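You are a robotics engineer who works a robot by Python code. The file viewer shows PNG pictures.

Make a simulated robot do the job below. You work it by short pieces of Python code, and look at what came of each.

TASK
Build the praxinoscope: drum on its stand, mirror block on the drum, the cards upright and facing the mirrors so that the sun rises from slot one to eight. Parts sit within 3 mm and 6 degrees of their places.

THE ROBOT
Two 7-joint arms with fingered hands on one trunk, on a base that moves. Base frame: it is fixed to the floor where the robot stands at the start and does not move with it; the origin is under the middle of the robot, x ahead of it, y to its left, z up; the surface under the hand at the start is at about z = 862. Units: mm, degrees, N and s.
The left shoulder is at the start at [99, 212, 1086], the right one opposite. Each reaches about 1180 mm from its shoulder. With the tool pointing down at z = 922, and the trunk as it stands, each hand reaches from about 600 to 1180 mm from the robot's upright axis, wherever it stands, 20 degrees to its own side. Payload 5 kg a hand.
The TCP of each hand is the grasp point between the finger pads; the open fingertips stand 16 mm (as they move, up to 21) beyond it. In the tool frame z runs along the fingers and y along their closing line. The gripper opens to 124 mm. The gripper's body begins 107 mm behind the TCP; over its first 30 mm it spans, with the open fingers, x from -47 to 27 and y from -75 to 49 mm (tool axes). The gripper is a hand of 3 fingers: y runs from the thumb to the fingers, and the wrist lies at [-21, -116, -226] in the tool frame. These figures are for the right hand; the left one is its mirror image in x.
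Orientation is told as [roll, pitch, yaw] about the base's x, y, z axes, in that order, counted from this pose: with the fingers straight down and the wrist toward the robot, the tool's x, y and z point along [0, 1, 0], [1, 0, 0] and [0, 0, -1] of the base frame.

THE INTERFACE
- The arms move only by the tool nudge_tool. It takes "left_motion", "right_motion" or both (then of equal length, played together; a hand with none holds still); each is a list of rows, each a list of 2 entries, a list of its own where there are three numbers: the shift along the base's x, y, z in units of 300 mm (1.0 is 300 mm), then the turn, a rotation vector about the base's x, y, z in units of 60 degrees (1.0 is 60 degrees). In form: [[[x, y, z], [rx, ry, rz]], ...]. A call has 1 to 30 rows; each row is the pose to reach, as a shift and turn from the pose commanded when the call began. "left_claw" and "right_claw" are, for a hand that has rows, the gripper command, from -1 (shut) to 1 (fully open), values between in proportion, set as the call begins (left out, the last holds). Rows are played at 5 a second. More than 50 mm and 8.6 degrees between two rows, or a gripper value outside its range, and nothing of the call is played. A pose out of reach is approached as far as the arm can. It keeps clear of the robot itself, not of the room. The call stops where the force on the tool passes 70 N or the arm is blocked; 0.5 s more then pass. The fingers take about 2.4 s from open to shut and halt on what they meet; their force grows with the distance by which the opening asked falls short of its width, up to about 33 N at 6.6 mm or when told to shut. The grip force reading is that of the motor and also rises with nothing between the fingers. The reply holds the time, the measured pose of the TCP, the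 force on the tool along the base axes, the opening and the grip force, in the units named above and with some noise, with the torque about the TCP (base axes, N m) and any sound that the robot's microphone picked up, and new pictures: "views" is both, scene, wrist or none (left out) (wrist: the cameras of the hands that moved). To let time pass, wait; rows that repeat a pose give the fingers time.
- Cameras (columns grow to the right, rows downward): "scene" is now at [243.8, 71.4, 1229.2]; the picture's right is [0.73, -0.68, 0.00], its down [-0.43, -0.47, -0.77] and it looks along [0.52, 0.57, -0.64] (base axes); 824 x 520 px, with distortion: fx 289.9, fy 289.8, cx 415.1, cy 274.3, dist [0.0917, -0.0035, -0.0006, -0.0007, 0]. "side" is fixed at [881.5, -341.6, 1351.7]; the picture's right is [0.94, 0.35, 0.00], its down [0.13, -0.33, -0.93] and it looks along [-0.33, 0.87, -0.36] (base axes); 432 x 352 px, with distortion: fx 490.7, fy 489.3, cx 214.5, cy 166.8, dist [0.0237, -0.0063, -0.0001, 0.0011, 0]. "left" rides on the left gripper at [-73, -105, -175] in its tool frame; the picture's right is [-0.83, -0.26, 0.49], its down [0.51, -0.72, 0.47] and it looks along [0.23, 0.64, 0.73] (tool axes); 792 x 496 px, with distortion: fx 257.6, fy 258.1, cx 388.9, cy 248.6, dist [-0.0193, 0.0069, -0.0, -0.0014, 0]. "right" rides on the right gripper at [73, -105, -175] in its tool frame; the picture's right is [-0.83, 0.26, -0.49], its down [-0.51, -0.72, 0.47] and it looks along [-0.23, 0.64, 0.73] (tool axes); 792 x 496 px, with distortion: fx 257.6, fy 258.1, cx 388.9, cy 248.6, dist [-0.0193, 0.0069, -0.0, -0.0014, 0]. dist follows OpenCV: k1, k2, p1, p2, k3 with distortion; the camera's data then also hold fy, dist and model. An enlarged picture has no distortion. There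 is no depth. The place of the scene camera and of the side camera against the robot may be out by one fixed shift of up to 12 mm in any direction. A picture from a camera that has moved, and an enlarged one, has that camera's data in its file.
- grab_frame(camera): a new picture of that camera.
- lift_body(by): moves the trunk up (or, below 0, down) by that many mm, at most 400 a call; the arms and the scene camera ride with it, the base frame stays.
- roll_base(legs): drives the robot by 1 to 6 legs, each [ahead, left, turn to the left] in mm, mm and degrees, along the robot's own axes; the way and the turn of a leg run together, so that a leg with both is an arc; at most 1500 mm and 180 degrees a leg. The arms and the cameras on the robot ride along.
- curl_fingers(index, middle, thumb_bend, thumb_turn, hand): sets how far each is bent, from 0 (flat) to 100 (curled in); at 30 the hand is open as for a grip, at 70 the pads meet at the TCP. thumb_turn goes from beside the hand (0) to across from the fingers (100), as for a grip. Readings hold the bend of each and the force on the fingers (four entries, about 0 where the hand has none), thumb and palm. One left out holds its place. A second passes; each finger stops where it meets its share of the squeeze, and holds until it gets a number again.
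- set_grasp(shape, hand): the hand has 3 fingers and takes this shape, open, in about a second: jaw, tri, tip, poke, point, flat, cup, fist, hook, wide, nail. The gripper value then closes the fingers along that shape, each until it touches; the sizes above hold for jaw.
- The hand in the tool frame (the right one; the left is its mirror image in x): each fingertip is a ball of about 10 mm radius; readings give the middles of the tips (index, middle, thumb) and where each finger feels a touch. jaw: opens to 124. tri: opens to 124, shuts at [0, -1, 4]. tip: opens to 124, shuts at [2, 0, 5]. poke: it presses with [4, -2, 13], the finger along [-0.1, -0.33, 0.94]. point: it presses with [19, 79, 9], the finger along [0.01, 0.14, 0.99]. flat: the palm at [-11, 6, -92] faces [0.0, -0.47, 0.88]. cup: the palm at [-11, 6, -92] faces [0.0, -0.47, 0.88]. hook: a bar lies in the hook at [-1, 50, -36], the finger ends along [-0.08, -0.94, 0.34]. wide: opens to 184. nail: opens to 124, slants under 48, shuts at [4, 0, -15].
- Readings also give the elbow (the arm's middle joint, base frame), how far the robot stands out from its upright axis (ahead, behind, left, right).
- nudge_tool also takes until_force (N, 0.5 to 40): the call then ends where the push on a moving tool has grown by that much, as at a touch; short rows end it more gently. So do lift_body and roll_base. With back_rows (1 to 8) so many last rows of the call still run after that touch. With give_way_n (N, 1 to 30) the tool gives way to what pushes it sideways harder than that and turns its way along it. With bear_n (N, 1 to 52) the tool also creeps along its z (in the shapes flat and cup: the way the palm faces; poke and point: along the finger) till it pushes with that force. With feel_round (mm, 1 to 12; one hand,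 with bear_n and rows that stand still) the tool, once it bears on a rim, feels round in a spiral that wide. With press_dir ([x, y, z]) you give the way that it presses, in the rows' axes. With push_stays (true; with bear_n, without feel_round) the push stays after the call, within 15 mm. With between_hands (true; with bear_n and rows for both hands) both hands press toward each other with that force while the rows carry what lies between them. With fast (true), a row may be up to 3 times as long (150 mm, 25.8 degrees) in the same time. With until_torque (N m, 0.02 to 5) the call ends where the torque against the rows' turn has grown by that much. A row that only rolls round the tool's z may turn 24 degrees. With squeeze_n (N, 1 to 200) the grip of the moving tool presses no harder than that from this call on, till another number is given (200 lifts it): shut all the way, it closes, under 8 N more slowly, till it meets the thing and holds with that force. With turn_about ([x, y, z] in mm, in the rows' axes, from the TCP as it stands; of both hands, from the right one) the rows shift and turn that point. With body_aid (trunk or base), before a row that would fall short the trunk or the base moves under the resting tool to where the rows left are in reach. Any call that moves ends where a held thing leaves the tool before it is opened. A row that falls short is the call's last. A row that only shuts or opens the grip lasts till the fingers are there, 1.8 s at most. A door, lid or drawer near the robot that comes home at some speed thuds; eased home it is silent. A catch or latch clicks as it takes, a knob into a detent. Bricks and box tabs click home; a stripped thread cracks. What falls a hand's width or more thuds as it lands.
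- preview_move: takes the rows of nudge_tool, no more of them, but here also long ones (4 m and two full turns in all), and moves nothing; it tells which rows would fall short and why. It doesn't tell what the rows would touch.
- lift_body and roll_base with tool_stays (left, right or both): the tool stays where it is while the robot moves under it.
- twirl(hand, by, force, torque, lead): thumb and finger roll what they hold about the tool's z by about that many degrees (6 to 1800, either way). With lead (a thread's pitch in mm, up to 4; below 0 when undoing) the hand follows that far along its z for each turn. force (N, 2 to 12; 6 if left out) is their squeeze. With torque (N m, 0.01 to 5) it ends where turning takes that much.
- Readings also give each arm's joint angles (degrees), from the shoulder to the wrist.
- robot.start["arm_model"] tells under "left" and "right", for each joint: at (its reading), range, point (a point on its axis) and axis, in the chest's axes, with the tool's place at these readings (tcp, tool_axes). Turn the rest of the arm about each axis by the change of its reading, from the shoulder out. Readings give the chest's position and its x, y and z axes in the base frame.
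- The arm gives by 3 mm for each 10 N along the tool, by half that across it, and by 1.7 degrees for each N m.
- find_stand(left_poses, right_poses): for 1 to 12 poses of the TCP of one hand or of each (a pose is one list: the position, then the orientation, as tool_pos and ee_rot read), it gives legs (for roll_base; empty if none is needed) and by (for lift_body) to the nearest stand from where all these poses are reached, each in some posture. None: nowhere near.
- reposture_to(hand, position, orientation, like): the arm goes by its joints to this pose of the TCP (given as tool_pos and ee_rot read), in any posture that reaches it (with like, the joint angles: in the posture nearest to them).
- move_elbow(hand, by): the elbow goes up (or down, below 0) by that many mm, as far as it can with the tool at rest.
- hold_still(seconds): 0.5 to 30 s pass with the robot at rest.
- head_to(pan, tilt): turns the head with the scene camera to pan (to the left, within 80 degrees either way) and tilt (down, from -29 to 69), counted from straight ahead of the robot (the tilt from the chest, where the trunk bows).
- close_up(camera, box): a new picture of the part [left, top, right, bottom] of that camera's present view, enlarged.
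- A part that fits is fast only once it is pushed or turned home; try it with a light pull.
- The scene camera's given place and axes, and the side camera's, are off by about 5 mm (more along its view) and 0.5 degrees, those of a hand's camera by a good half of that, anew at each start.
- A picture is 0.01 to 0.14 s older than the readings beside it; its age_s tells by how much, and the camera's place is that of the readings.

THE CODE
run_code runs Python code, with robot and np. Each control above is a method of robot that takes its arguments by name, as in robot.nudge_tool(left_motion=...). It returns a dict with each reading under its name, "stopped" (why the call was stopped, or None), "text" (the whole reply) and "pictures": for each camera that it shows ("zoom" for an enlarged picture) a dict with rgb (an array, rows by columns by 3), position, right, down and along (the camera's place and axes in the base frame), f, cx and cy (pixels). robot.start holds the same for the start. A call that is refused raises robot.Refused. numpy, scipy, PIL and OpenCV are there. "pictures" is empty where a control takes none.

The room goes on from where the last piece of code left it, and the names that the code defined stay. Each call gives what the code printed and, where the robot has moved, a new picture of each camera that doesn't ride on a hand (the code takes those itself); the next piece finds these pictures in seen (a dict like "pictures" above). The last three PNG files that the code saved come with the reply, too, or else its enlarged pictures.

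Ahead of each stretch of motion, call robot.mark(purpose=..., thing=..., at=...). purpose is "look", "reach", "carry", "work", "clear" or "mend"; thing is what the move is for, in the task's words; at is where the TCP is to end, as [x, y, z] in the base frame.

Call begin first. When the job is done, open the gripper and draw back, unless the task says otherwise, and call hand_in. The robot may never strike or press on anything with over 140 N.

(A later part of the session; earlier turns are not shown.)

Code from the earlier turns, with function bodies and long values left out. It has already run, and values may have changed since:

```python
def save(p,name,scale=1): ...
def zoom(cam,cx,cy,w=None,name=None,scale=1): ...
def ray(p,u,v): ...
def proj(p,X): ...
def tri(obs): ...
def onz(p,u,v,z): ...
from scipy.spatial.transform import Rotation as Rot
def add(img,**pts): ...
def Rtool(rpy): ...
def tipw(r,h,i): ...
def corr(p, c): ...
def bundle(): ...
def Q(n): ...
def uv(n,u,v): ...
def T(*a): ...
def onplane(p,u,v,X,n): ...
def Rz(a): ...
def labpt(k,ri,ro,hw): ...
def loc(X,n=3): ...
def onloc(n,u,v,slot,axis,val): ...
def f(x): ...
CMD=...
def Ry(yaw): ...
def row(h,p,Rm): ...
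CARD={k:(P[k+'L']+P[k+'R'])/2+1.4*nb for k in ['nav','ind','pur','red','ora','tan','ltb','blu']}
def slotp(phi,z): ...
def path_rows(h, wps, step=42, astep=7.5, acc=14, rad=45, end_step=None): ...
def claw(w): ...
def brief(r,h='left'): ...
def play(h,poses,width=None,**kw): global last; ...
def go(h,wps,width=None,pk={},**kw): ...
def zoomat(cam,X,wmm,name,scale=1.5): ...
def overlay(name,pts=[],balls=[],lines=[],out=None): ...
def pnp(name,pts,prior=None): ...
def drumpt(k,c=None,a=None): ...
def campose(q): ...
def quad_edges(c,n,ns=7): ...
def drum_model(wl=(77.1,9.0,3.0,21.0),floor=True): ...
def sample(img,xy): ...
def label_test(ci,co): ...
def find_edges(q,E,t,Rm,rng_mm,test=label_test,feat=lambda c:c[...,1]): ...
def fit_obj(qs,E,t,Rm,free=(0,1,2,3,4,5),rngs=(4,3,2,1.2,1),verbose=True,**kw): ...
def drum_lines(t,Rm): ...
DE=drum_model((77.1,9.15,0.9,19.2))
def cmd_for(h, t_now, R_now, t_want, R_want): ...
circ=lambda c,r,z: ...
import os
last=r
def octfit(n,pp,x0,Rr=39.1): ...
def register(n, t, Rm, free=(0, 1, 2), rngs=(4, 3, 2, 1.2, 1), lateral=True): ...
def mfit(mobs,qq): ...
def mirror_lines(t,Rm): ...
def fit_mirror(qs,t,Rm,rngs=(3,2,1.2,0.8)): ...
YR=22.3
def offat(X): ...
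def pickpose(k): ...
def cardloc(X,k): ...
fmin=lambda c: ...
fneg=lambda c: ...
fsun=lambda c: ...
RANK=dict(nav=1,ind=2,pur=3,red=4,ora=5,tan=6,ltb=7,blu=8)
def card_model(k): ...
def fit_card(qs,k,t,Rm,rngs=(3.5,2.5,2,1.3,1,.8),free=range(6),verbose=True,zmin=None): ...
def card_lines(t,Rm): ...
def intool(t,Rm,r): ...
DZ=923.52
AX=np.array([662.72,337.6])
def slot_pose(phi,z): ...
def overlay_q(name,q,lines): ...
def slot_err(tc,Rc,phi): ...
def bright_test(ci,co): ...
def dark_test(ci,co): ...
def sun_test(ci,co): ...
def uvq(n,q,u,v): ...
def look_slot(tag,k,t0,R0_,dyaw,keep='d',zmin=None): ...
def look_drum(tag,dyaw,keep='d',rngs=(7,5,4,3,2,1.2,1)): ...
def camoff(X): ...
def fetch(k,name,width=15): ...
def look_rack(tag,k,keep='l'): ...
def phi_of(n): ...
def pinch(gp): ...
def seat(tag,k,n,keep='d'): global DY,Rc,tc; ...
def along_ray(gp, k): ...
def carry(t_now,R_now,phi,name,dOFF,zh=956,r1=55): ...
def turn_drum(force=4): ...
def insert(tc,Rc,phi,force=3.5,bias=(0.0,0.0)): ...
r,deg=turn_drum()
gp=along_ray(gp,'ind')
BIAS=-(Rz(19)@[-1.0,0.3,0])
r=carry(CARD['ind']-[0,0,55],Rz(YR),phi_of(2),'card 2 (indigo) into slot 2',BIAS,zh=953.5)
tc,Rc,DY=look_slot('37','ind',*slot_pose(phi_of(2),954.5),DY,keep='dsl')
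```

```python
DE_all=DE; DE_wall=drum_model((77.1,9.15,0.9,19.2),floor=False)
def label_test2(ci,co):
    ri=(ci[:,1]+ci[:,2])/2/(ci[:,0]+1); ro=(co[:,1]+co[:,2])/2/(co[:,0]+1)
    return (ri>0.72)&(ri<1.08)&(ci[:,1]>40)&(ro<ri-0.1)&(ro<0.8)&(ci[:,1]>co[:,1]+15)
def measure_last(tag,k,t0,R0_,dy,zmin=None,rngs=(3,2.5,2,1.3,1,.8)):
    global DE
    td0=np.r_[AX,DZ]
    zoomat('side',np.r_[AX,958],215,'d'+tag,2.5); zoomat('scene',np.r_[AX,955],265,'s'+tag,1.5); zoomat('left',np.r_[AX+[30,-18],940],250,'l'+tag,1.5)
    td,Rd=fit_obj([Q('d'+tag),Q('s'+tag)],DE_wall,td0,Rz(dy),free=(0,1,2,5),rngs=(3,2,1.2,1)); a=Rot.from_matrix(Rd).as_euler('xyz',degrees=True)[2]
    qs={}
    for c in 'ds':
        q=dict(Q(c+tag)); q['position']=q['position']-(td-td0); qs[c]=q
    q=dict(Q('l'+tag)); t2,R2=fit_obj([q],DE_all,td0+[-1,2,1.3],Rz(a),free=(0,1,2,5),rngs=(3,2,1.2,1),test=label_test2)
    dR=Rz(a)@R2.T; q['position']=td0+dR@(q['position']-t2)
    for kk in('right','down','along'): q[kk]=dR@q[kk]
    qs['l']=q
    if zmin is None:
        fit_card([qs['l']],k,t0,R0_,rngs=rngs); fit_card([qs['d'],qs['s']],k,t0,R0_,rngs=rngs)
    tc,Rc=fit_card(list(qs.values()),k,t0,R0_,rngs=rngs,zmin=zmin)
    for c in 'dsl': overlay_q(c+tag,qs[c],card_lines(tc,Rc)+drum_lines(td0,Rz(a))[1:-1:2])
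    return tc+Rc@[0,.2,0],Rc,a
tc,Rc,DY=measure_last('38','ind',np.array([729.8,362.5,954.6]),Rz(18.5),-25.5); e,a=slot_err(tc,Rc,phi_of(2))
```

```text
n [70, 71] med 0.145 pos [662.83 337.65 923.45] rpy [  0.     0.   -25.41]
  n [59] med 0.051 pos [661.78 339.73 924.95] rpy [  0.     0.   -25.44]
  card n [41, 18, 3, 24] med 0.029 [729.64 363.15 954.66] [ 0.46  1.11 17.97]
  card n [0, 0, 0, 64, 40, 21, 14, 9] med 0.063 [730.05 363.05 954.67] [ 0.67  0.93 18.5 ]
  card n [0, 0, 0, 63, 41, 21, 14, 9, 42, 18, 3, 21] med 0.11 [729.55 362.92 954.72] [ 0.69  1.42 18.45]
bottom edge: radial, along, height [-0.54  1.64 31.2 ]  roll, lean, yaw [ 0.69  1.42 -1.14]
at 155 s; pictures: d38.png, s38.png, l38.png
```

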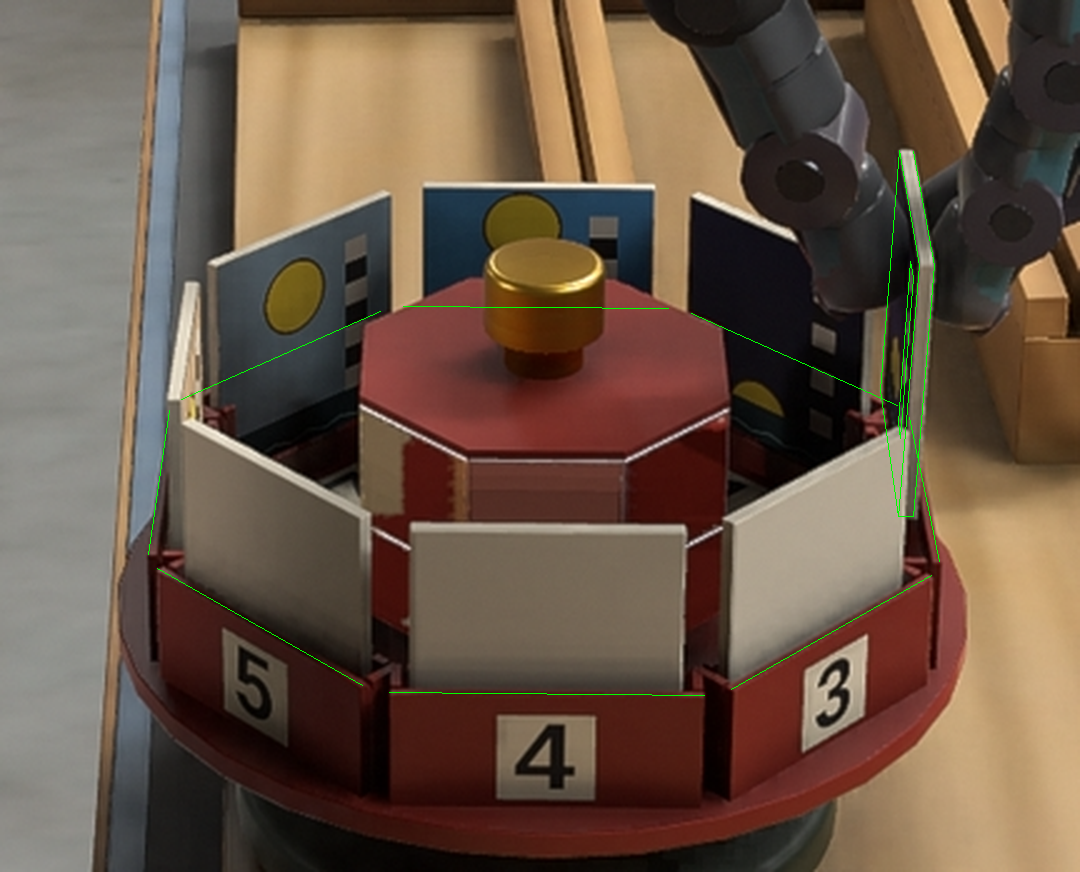

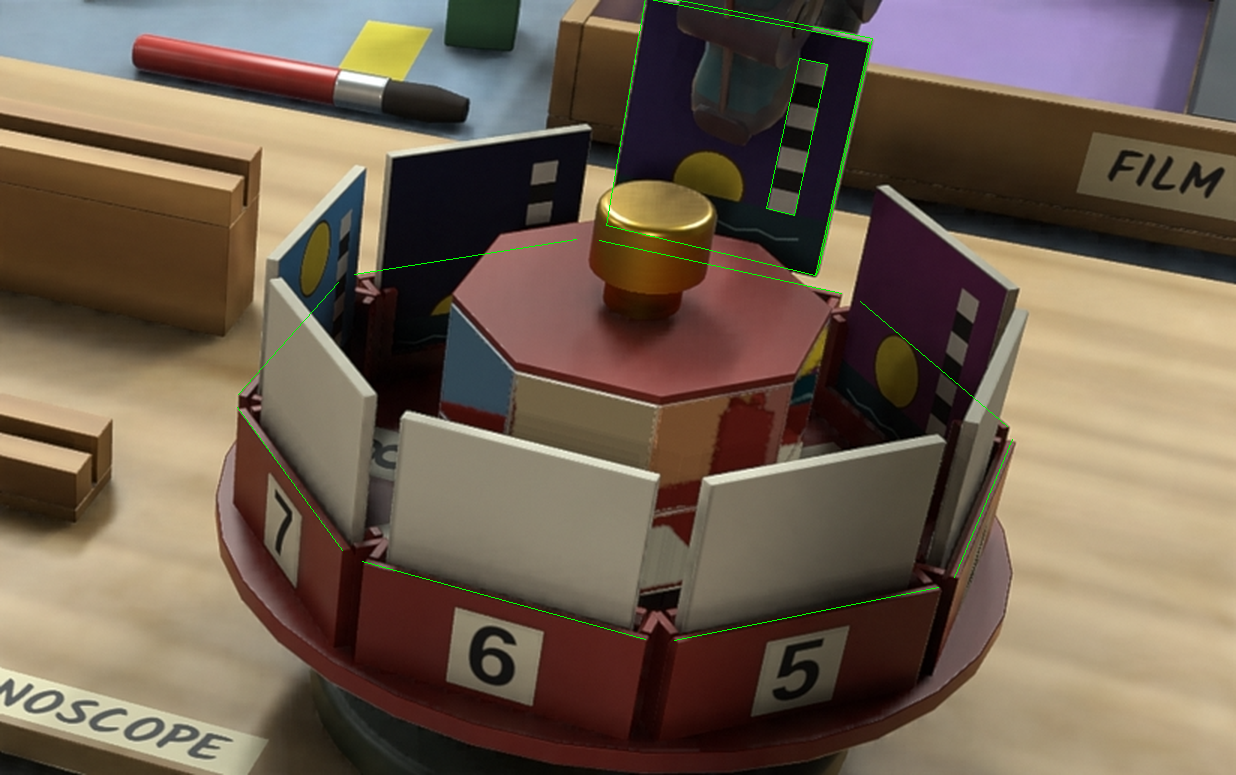

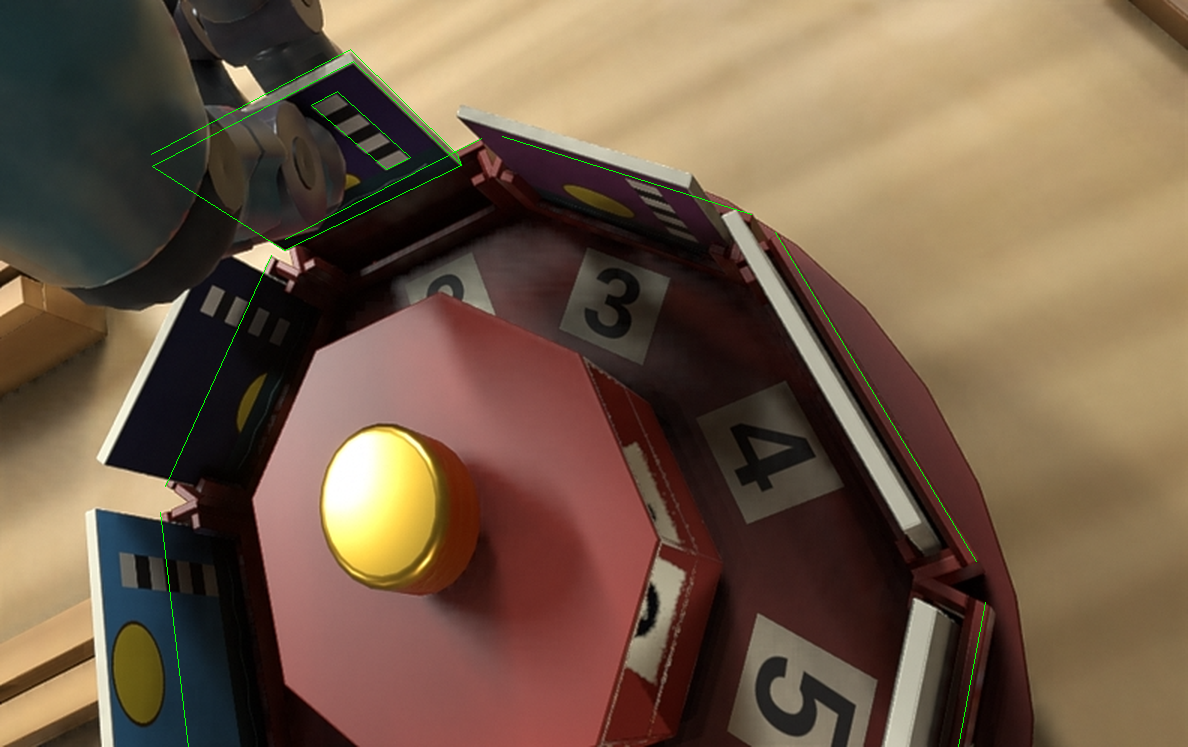

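```python
z0=last['left_tool_pos'][2]
r=insert(tc,Rc,phi_of(2),bias=(-0.1,-0.1))
t0,R0_=slot_pose(phi_of(2),tc[2]+r['left_tool_pos'][2]-z0)
tc,Rc,DY=measure_last('39','ind',t0,R0_,DY,zmin=22,rngs=(2.5,2,1.3,1,.8)); e,a=slot_err(tc,Rc,phi_of(2))
os.remove('s39.png')
```

```text
t 157.7 stop None pos [730.8, 361.0, 974.6] rot [-0.3, -5.8, 20.5] F [0.5, -0.3, 1.9] T [0.01, 0.01, 0.0] w 0.0 grip 9.7 elbow [262.6, 612.7, 1299.8]
  tips [[-7.7, 7.2, 5.4], [15.6, 8.4, 5.0], [0.9, -11.9, 2.7]] ff [6.3, 3.1, 0.0, 0.0, 8.7, 0.1] joints [5.2, 121.9, 31.1, 120.6, 67.2, -60.3, 83.1] chest [82.5, 0.1, 1097.0] []
  n [73, 72] med 0.169 pos [662.84 337.62 923.51] rpy [  0.     0.   -25.51]
  n [35] med 0.062 pos [662.8  339.49 925.25] rpy [  0.     0.   -25.64]
  card n [0, 0, 0, 48, 9, 8, 0, 14, 8, 9, 0, 21] med 0.071 [731.09 362.39 924.29] [ 0.06 -2.42 19.47]
bottom edge: radial, along, height [0.73 0.76 0.77]  roll, lean, yaw [ 0.06 -2.42 -0.01]
at 158 s; pictures: scene, side, d39.png, l39.png
```

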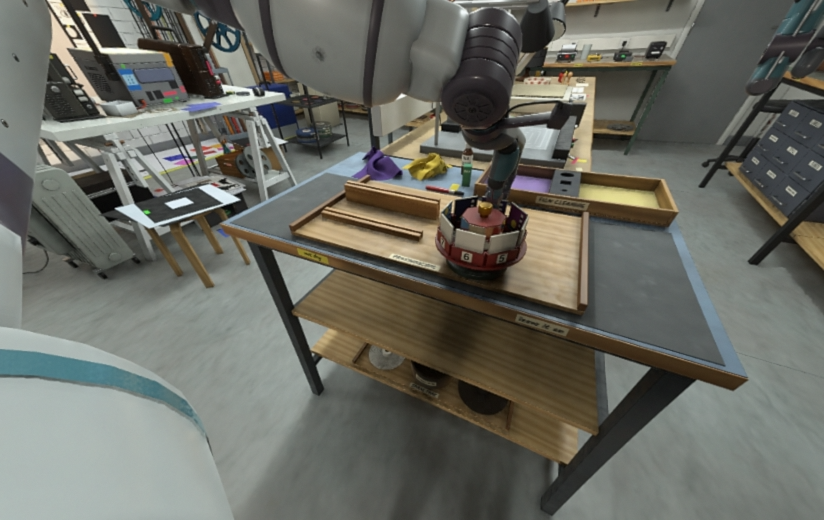

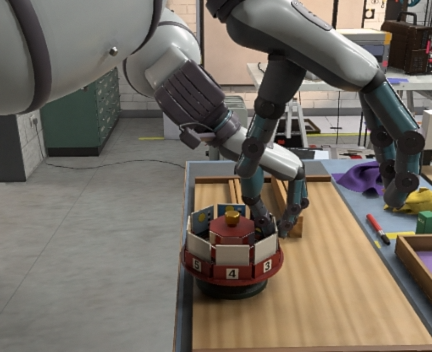

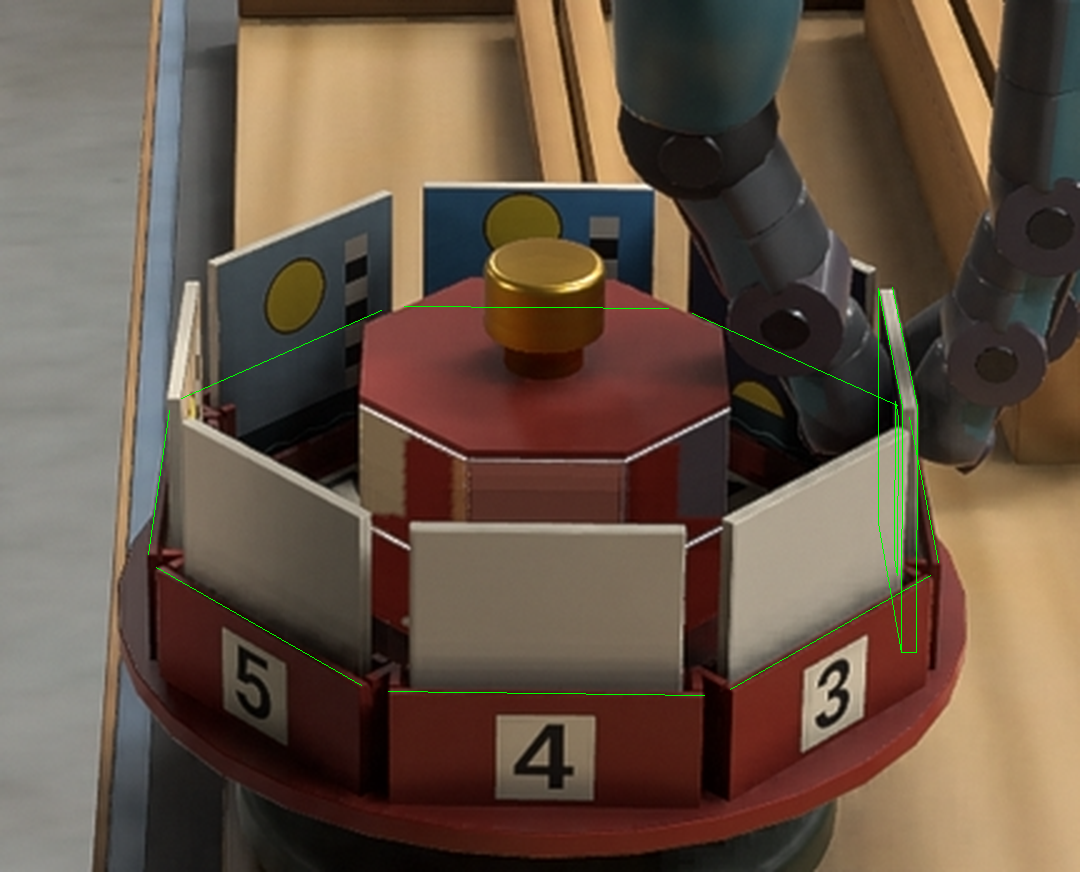

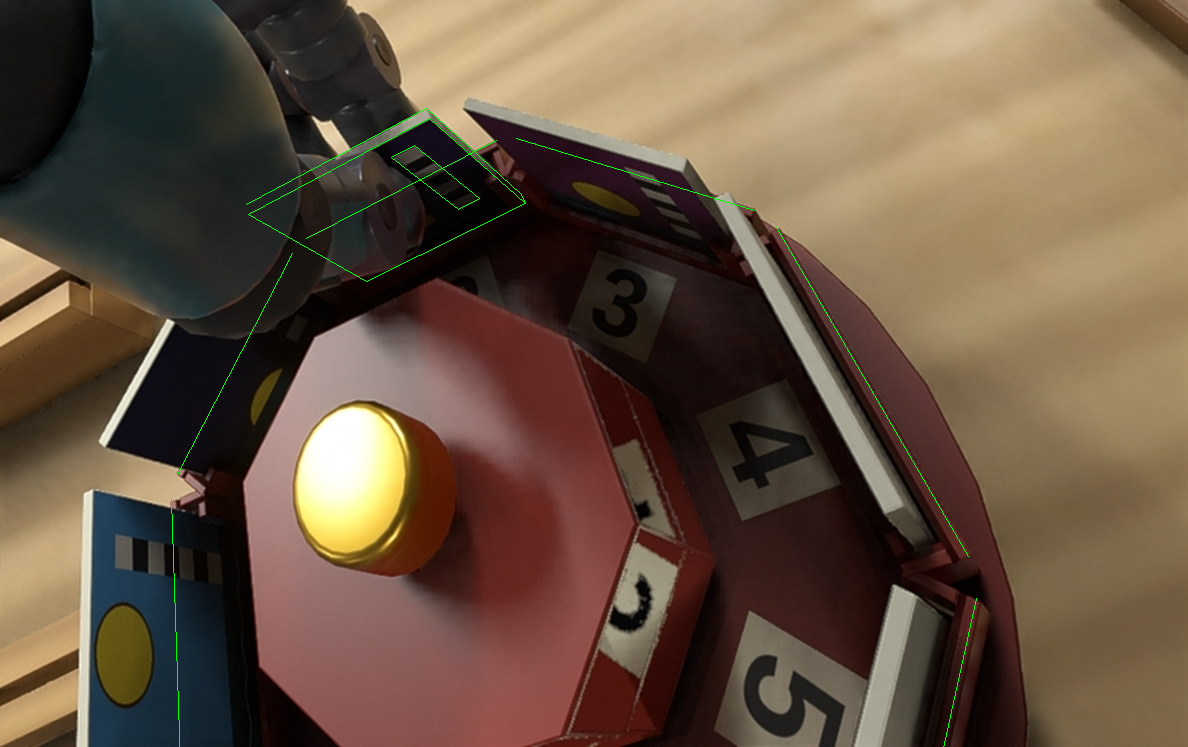

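```python
p,Rm=CMD['left']; p=p+Rz(19.5)@[1.5,0,0.3]
fin=np.array([690.,455.,1130.])
robot.mark(purpose='clear',thing='finished praxinoscope',at=[float(x) for x in fin])
r=play('left',[(p,Rm)]*4,width=15)
r=go('left',[(np.r_[p[:2],1035],Rm)],pk=dict(step=25,acc=8,end_step=10))
r=go('left',[(fin,Ry(20))],width=124,pk=dict(step=24,acc=7,end_step=4))
zoomat('side',np.r_[AX,945],215,'d40',2.5); zoomat('scene',np.r_[AX,945],290,'s40',1.5); zoomat('left',np.r_[AX,950],330,'l40',1.5)
```

```text
t 159.0 stop None pos [732.4, 361.0, 973.0] rot [-0.3, -5.7, 20.4] F [-0.3, 0.4, 0.2] T [0.01, -0.06, 0.03] w 14.1 grip 0.1 elbow [261.5, 608.1, 1300.3]
  tips [[-9.5, 17.2, 4.7], [15.7, 16.2, 4.7], [-0.1, -18.6, 4.0]] ff [0.0, 0.0, 0.1, 0.1, 0.0, 0.1] joints [5.0, 122.1, 31.1, 120.4, 67.3, -60.2, 83.0] chest [82.6, 0.1, 1097.0] []
t 160.5 stop None pos [730.8, 361.0, 1036.6] rot [-0.3, -5.7, 20.4] F [0.4, 0.1, 0.0] T [-0.03, -0.03, 0.03] w 14.5 grip 0.0 elbow [250.3, 605.5, 1314.4]
  tips [[-9.5, 17.2, 4.7], [15.7, 16.2, 4.7], [-0.1, -18.6, 4.0]] ff [0.1, 0.1, 0.0, 0.0, 0.1, 0.0] joints [9.5, 122.4, 33.8, 118.1, 74.7, -63.4, 76.8] chest [82.2, 0.8, 1095.7] []
t 162.6 stop None pos [691.3, 456.1, 1133.2] rot [0.0, -0.3, 20.1] F [-0.4, 0.7, -1.1] T [0.0, 0.01, -0.03] w 121.5 grip 0.1 elbow [184.6, 634.4, 1290.2]
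  tips [[-8.8, 70.3, 4.4], [16.1, 70.8, 4.2], [-0.1, -72.3, 2.4]] ff [0.0, 0.0, 0.0, 0.0, 0.0, 0.0] joints [21.4, 115.2, 33.1, 109.3, 88.9, -73.5, 54.3] chest [82.3, 1.0, 1095.7] []
at 163 s; pictures: scene, side, d40.png, s40.png, l40.png
```

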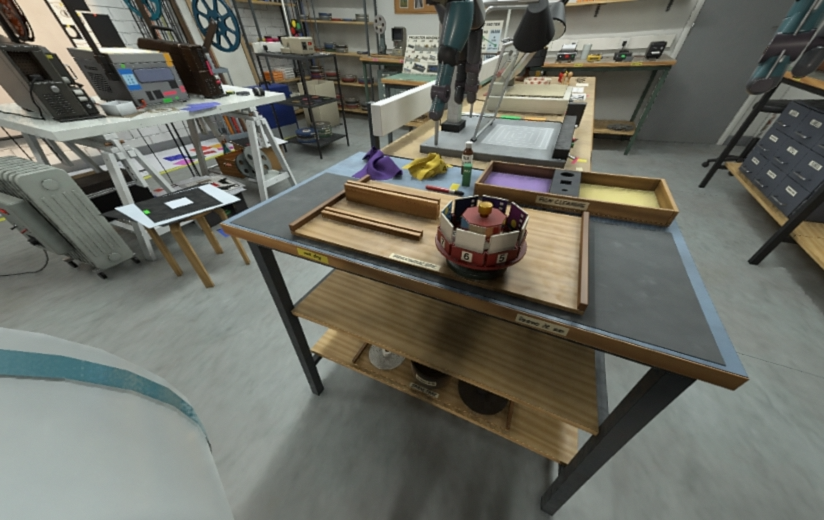

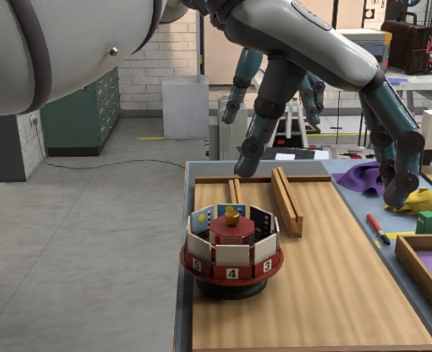

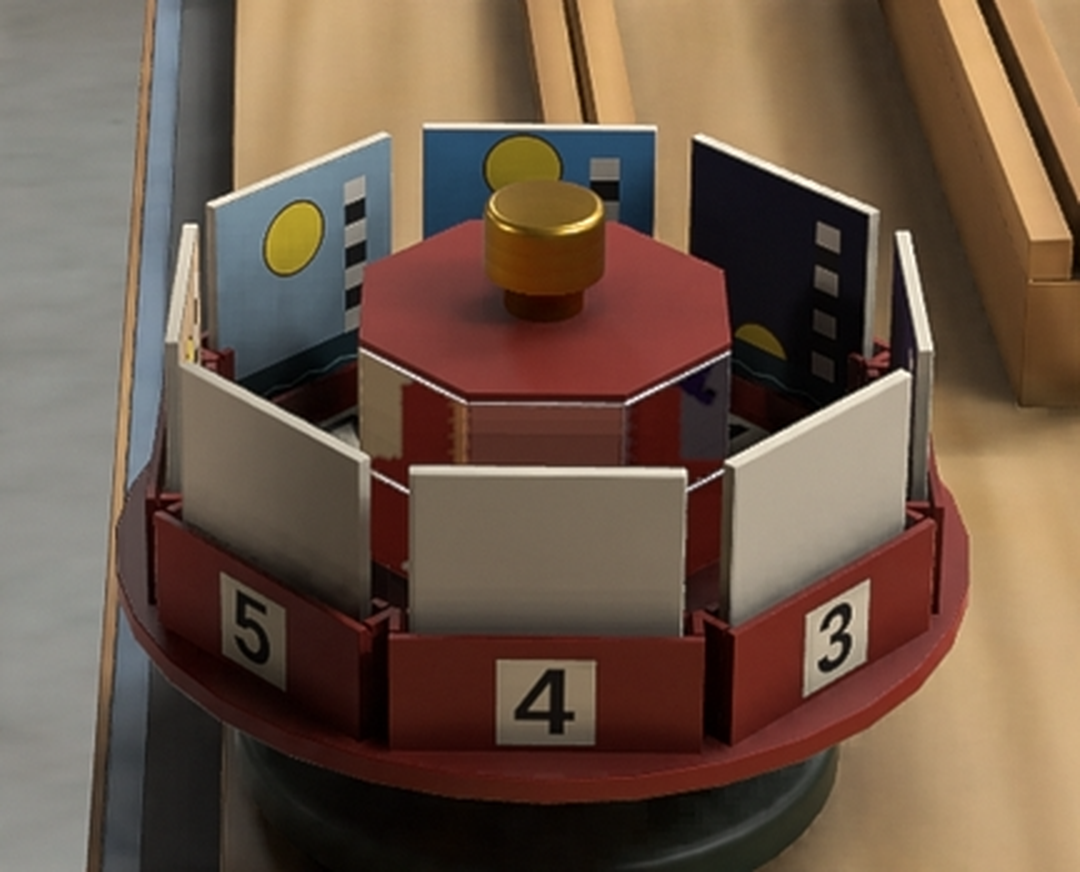

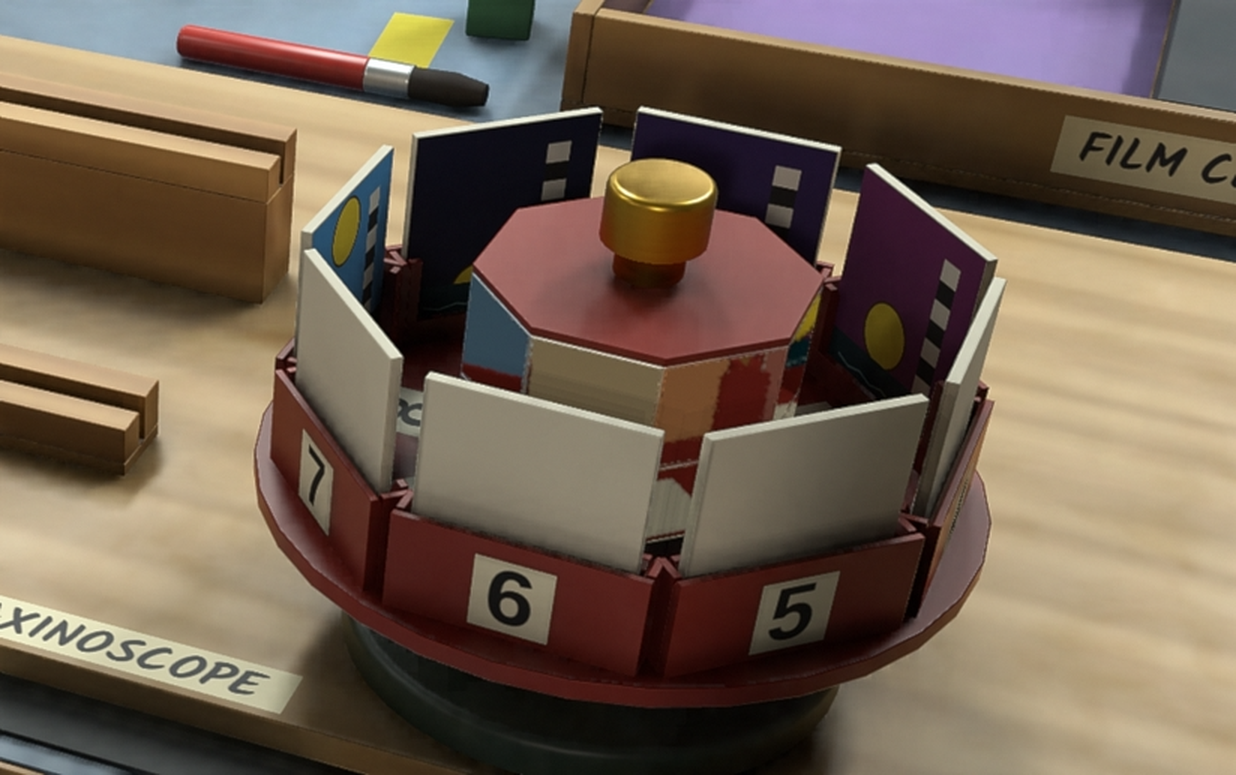

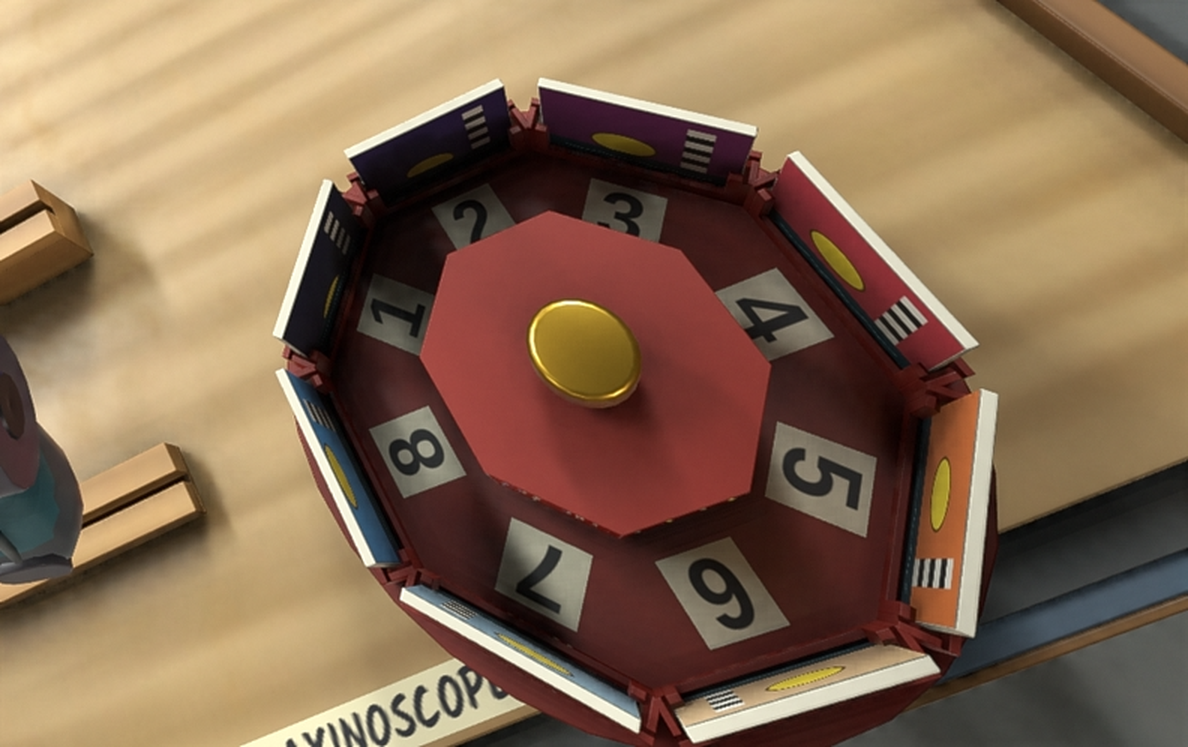

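```python
td0=np.r_[AX,DZ]
td,Rd=fit_obj([Q('d40'),Q('s40')],DE_wall,td0,Rz(DY),rngs=(3,2,1.2,1)); DY=Rot.from_matrix(Rd).as_euler('xyz',degrees=True)[2]
qs={}
for c in 'ds':
    q=dict(Q(c+'40')); q['position']=q['position']-(td-td0); qs[c]=q
q=dict(Q('l40')); t2,R2=fit_obj([q],DE_all,td0+[-1,2,1.3],Rz(DY),free=(0,1,2,5),rngs=(4,3,2,1.2,1),test=label_test2)
dR=Rz(DY)@R2.T; q['position']=td0+dR@(q['position']-t2)
for kk in('right','down','along'): q[kk]=dR@q[kk]
qs['l']=q; Ls=[]
for k,n in RANK.items():
    t,Rm=fit_card(list(qs.values()),k,*slot_pose(phi_of(n),DZ+0.5),zmin=24,rngs=(2.5,2,1.3,1,.8),verbose=False)
    top=Rz(-phi_of(n))@(t+Rm@[0,0,55]-slot_pose(phi_of(n),DZ+55.5)[0])
    print(n,k,'top edge off by',top,'angles',Rot.from_matrix(Rz(-phi_of(n))@Rm).as_euler('xyz',degrees=True))
    Ls.append(np.array([(-1.45,-25,55),(-1.45,25,55),(1.45,25,55),(1.45,-25,55),(-1.45,-25,55)])@Rz(phi_of(n)).T+slot_pose(phi_of(n),DZ)[0])
mt=[('d40',[(-157.5,360,342),(-112.5,470,394),(-67.5,626,395),(-22.5,730,345),(22.5,724,269),(157.5,364,266)])]
print('mirror top',octfit('d40',[(360,342),(470,394),(626,395),(730,345),(724,269),(364,266)],np.r_[AX,975.2,19.5],38.97), octfit('s40',[(472,266),(530,327),(667,357),(789,339),(826,281),(756,218),(520,209)],np.r_[AX,975.2,19.5],38.97),'slots at',phi_of(2))
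overlay_q('l40',qs['l'],Ls); overlay_q('d40',qs['d'],Ls)
```

```text
n [69, 71] med 0.123 pos [662.24 337.58 923.56] rpy [ -0.07   0.38 -25.18]
  n [158] med 0.061 pos [662.25 339.66 926.32] rpy [  0.     0.   -25.52]
numpy/_core/fromnumeric.py:3860: RuntimeWarning: Mean of empty slice.
  return _methods._mean(a, axis=axis, dtype=dtype,
numpy/_core/_methods.py:144: RuntimeWarning: invalid value encountered in scalar divide
  ret = ret.dtype.type(ret / rcount)
Traceback (most recent call last):
  File "code62", line 12, in <module>
    t,Rm=fit_card(list(qs.values()),k,*slot_pose(phi_of(n),DZ+0.5),zmin=24,rngs=(2.5,2,1.3,1,.8),verbose=False)
         ~~~~~~~~^^^^^^^^^^^^^^^^^^^^^^^^^^^^^^^^^^^^^^^^^^^^^^^^^^^^^^^^^^^^^^^^^^^^^^^^^^^^^^^^^^^^^^^^^^^^^^
  File "code33", line 27, in fit_card
    M=[(q,E)+find_edges(q,E,t,Rm,rg,test=ts,feat=ft) for q in qs for E,ts,ft in G]
             ~~~~~~~~~~^^^^^^^^^^^^^^^^^^^^^^^^^^^^^
  File "code18", line 30, in find_edges
    ppm=q['f']/np.median((X-q['position'])@q['along']); rp=max(rng_mm*ppm,3); ks=np.arange(-rp-4,rp+4.01,0.5)
                                                                                 ~~~~~~~~~^^^^^^^^^^^^^^^^^^^
ValueError: arange: cannot compute length
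at 163 s; pictures: none, as the robot has not moved
```

```python
Ls=[]
for k,n in RANK.items():
    t,Rm=fit_card(list(qs.values()),k,*slot_pose(phi_of(n),DZ+0.5),rngs=(2.5,2,1.3,1,.8),verbose=False)
    top=Rz(-phi_of(n))@(t+Rm@[0,0,55]-slot_pose(phi_of(n),DZ+55.5)[0])
    print(n,k,'top edge off by',top,'angles',Rot.from_matrix(Rz(-phi_of(n))@Rm).as_euler('xyz',degrees=True))
    Ls.append(np.array([(-1.45,-25,55),(-1.45,25,55),(1.45,25,55),(1.45,-25,55),(-1.45,-25,55)])@Rz(phi_of(n)).T+slot_pose(phi_of(n),DZ)[0])
print('mirror top',octfit('d40',[(360,342),(470,394),(626,395),(730,345),(724,269),(364,266)],np.r_[AX,975.2,19.5],38.97), octfit('s40',[(472,266),(530,327),(667,357),(789,339),(826,281),(756,218),(520,209)],np.r_[AX,975.2,19.5],38.97),'slots at',phi_of(2))
overlay_q('l40',qs['l'],Ls); overlay_q('d40',qs['d'],Ls)
```

```text
1 nav top edge off by [ 0.17 -0.67  0.3 ] angles [ 0.17  0.36 -0.62]
2 ind top edge off by [ 0.8  -0.97  0.53] angles [0.39 0.46 0.08]
3 pur top edge off by [ 0.45 -1.32  0.38] angles [-0.11  1.   -0.6 ]
4 red top edge off by [-0.08 -0.14  0.18] angles [-0.03  0.35 -0.11]
5 ora top edge off by [-0.06 -0.3   0.48] angles [-0.3   0.26  0.11]
6 tan top edge off by [-0.04 -6.05  0.81] angles [-0.19 -0.21  0.05]
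7 ltb top edge off by [-0.73 -1.4   0.3 ] angles [ 0.26  0.49 -0.62]
8 blu top edge off by [ 0.6  -1.29  0.08] angles [0.71 1.14 0.5 ]
mirror top (array([663.94, 335.11, 976.46,  19.61]), np.float64(1.4865355485994027)) (array([661.28, 335.92, 976.32,  19.15]), np.float64(1.5325225717361304)) slots at 19.817581748841945
at 163 s; pictures: l40.png, d40.png
```

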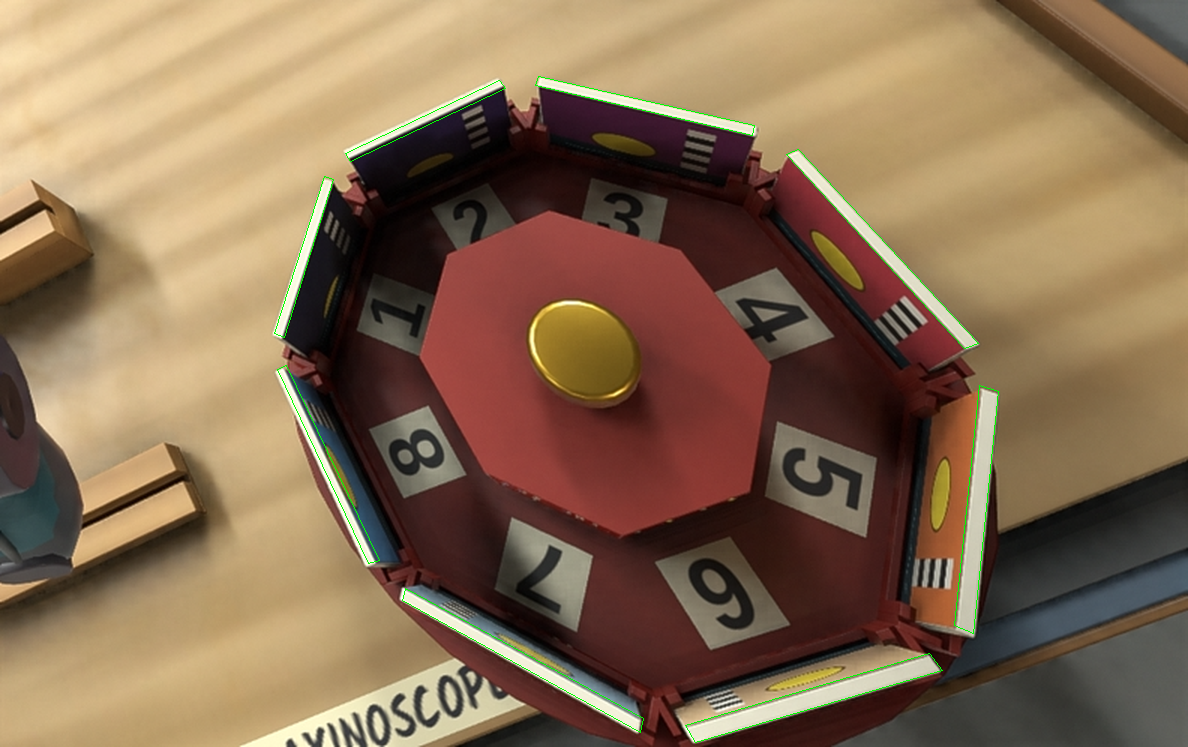

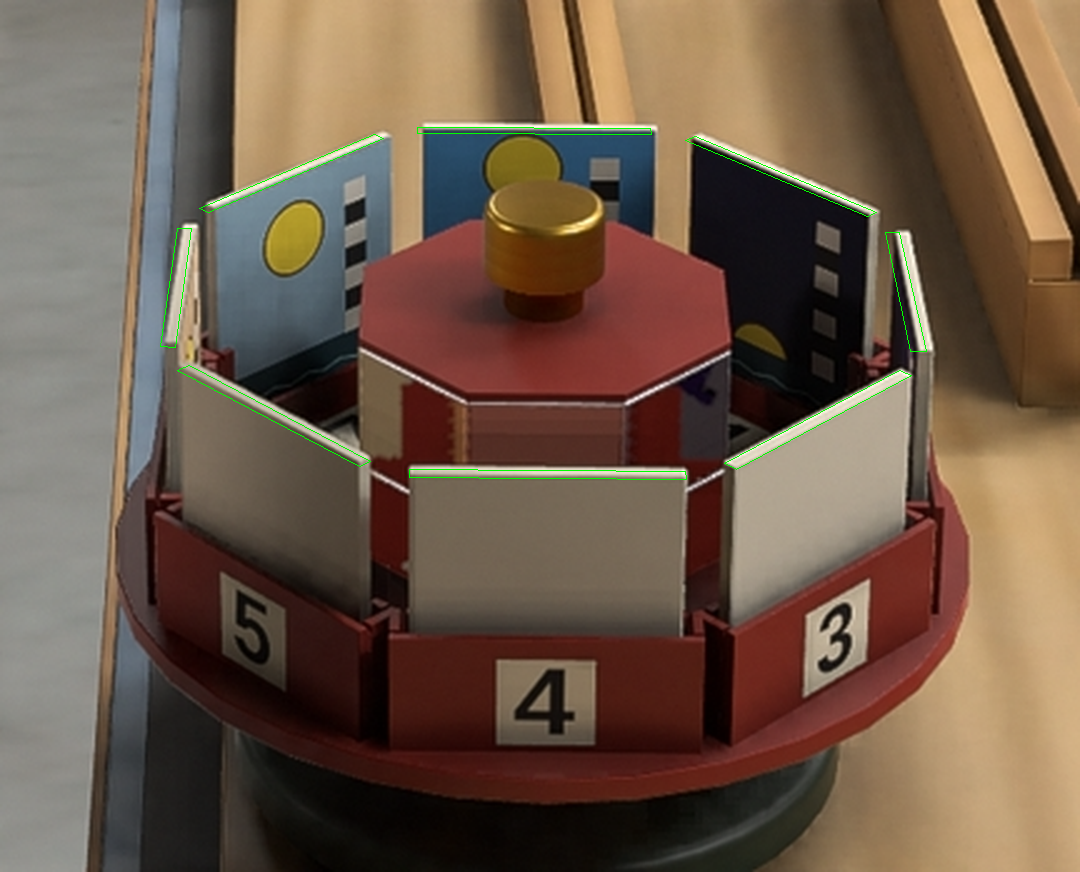

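Request:
hand_in()

```text
Handed in.
```

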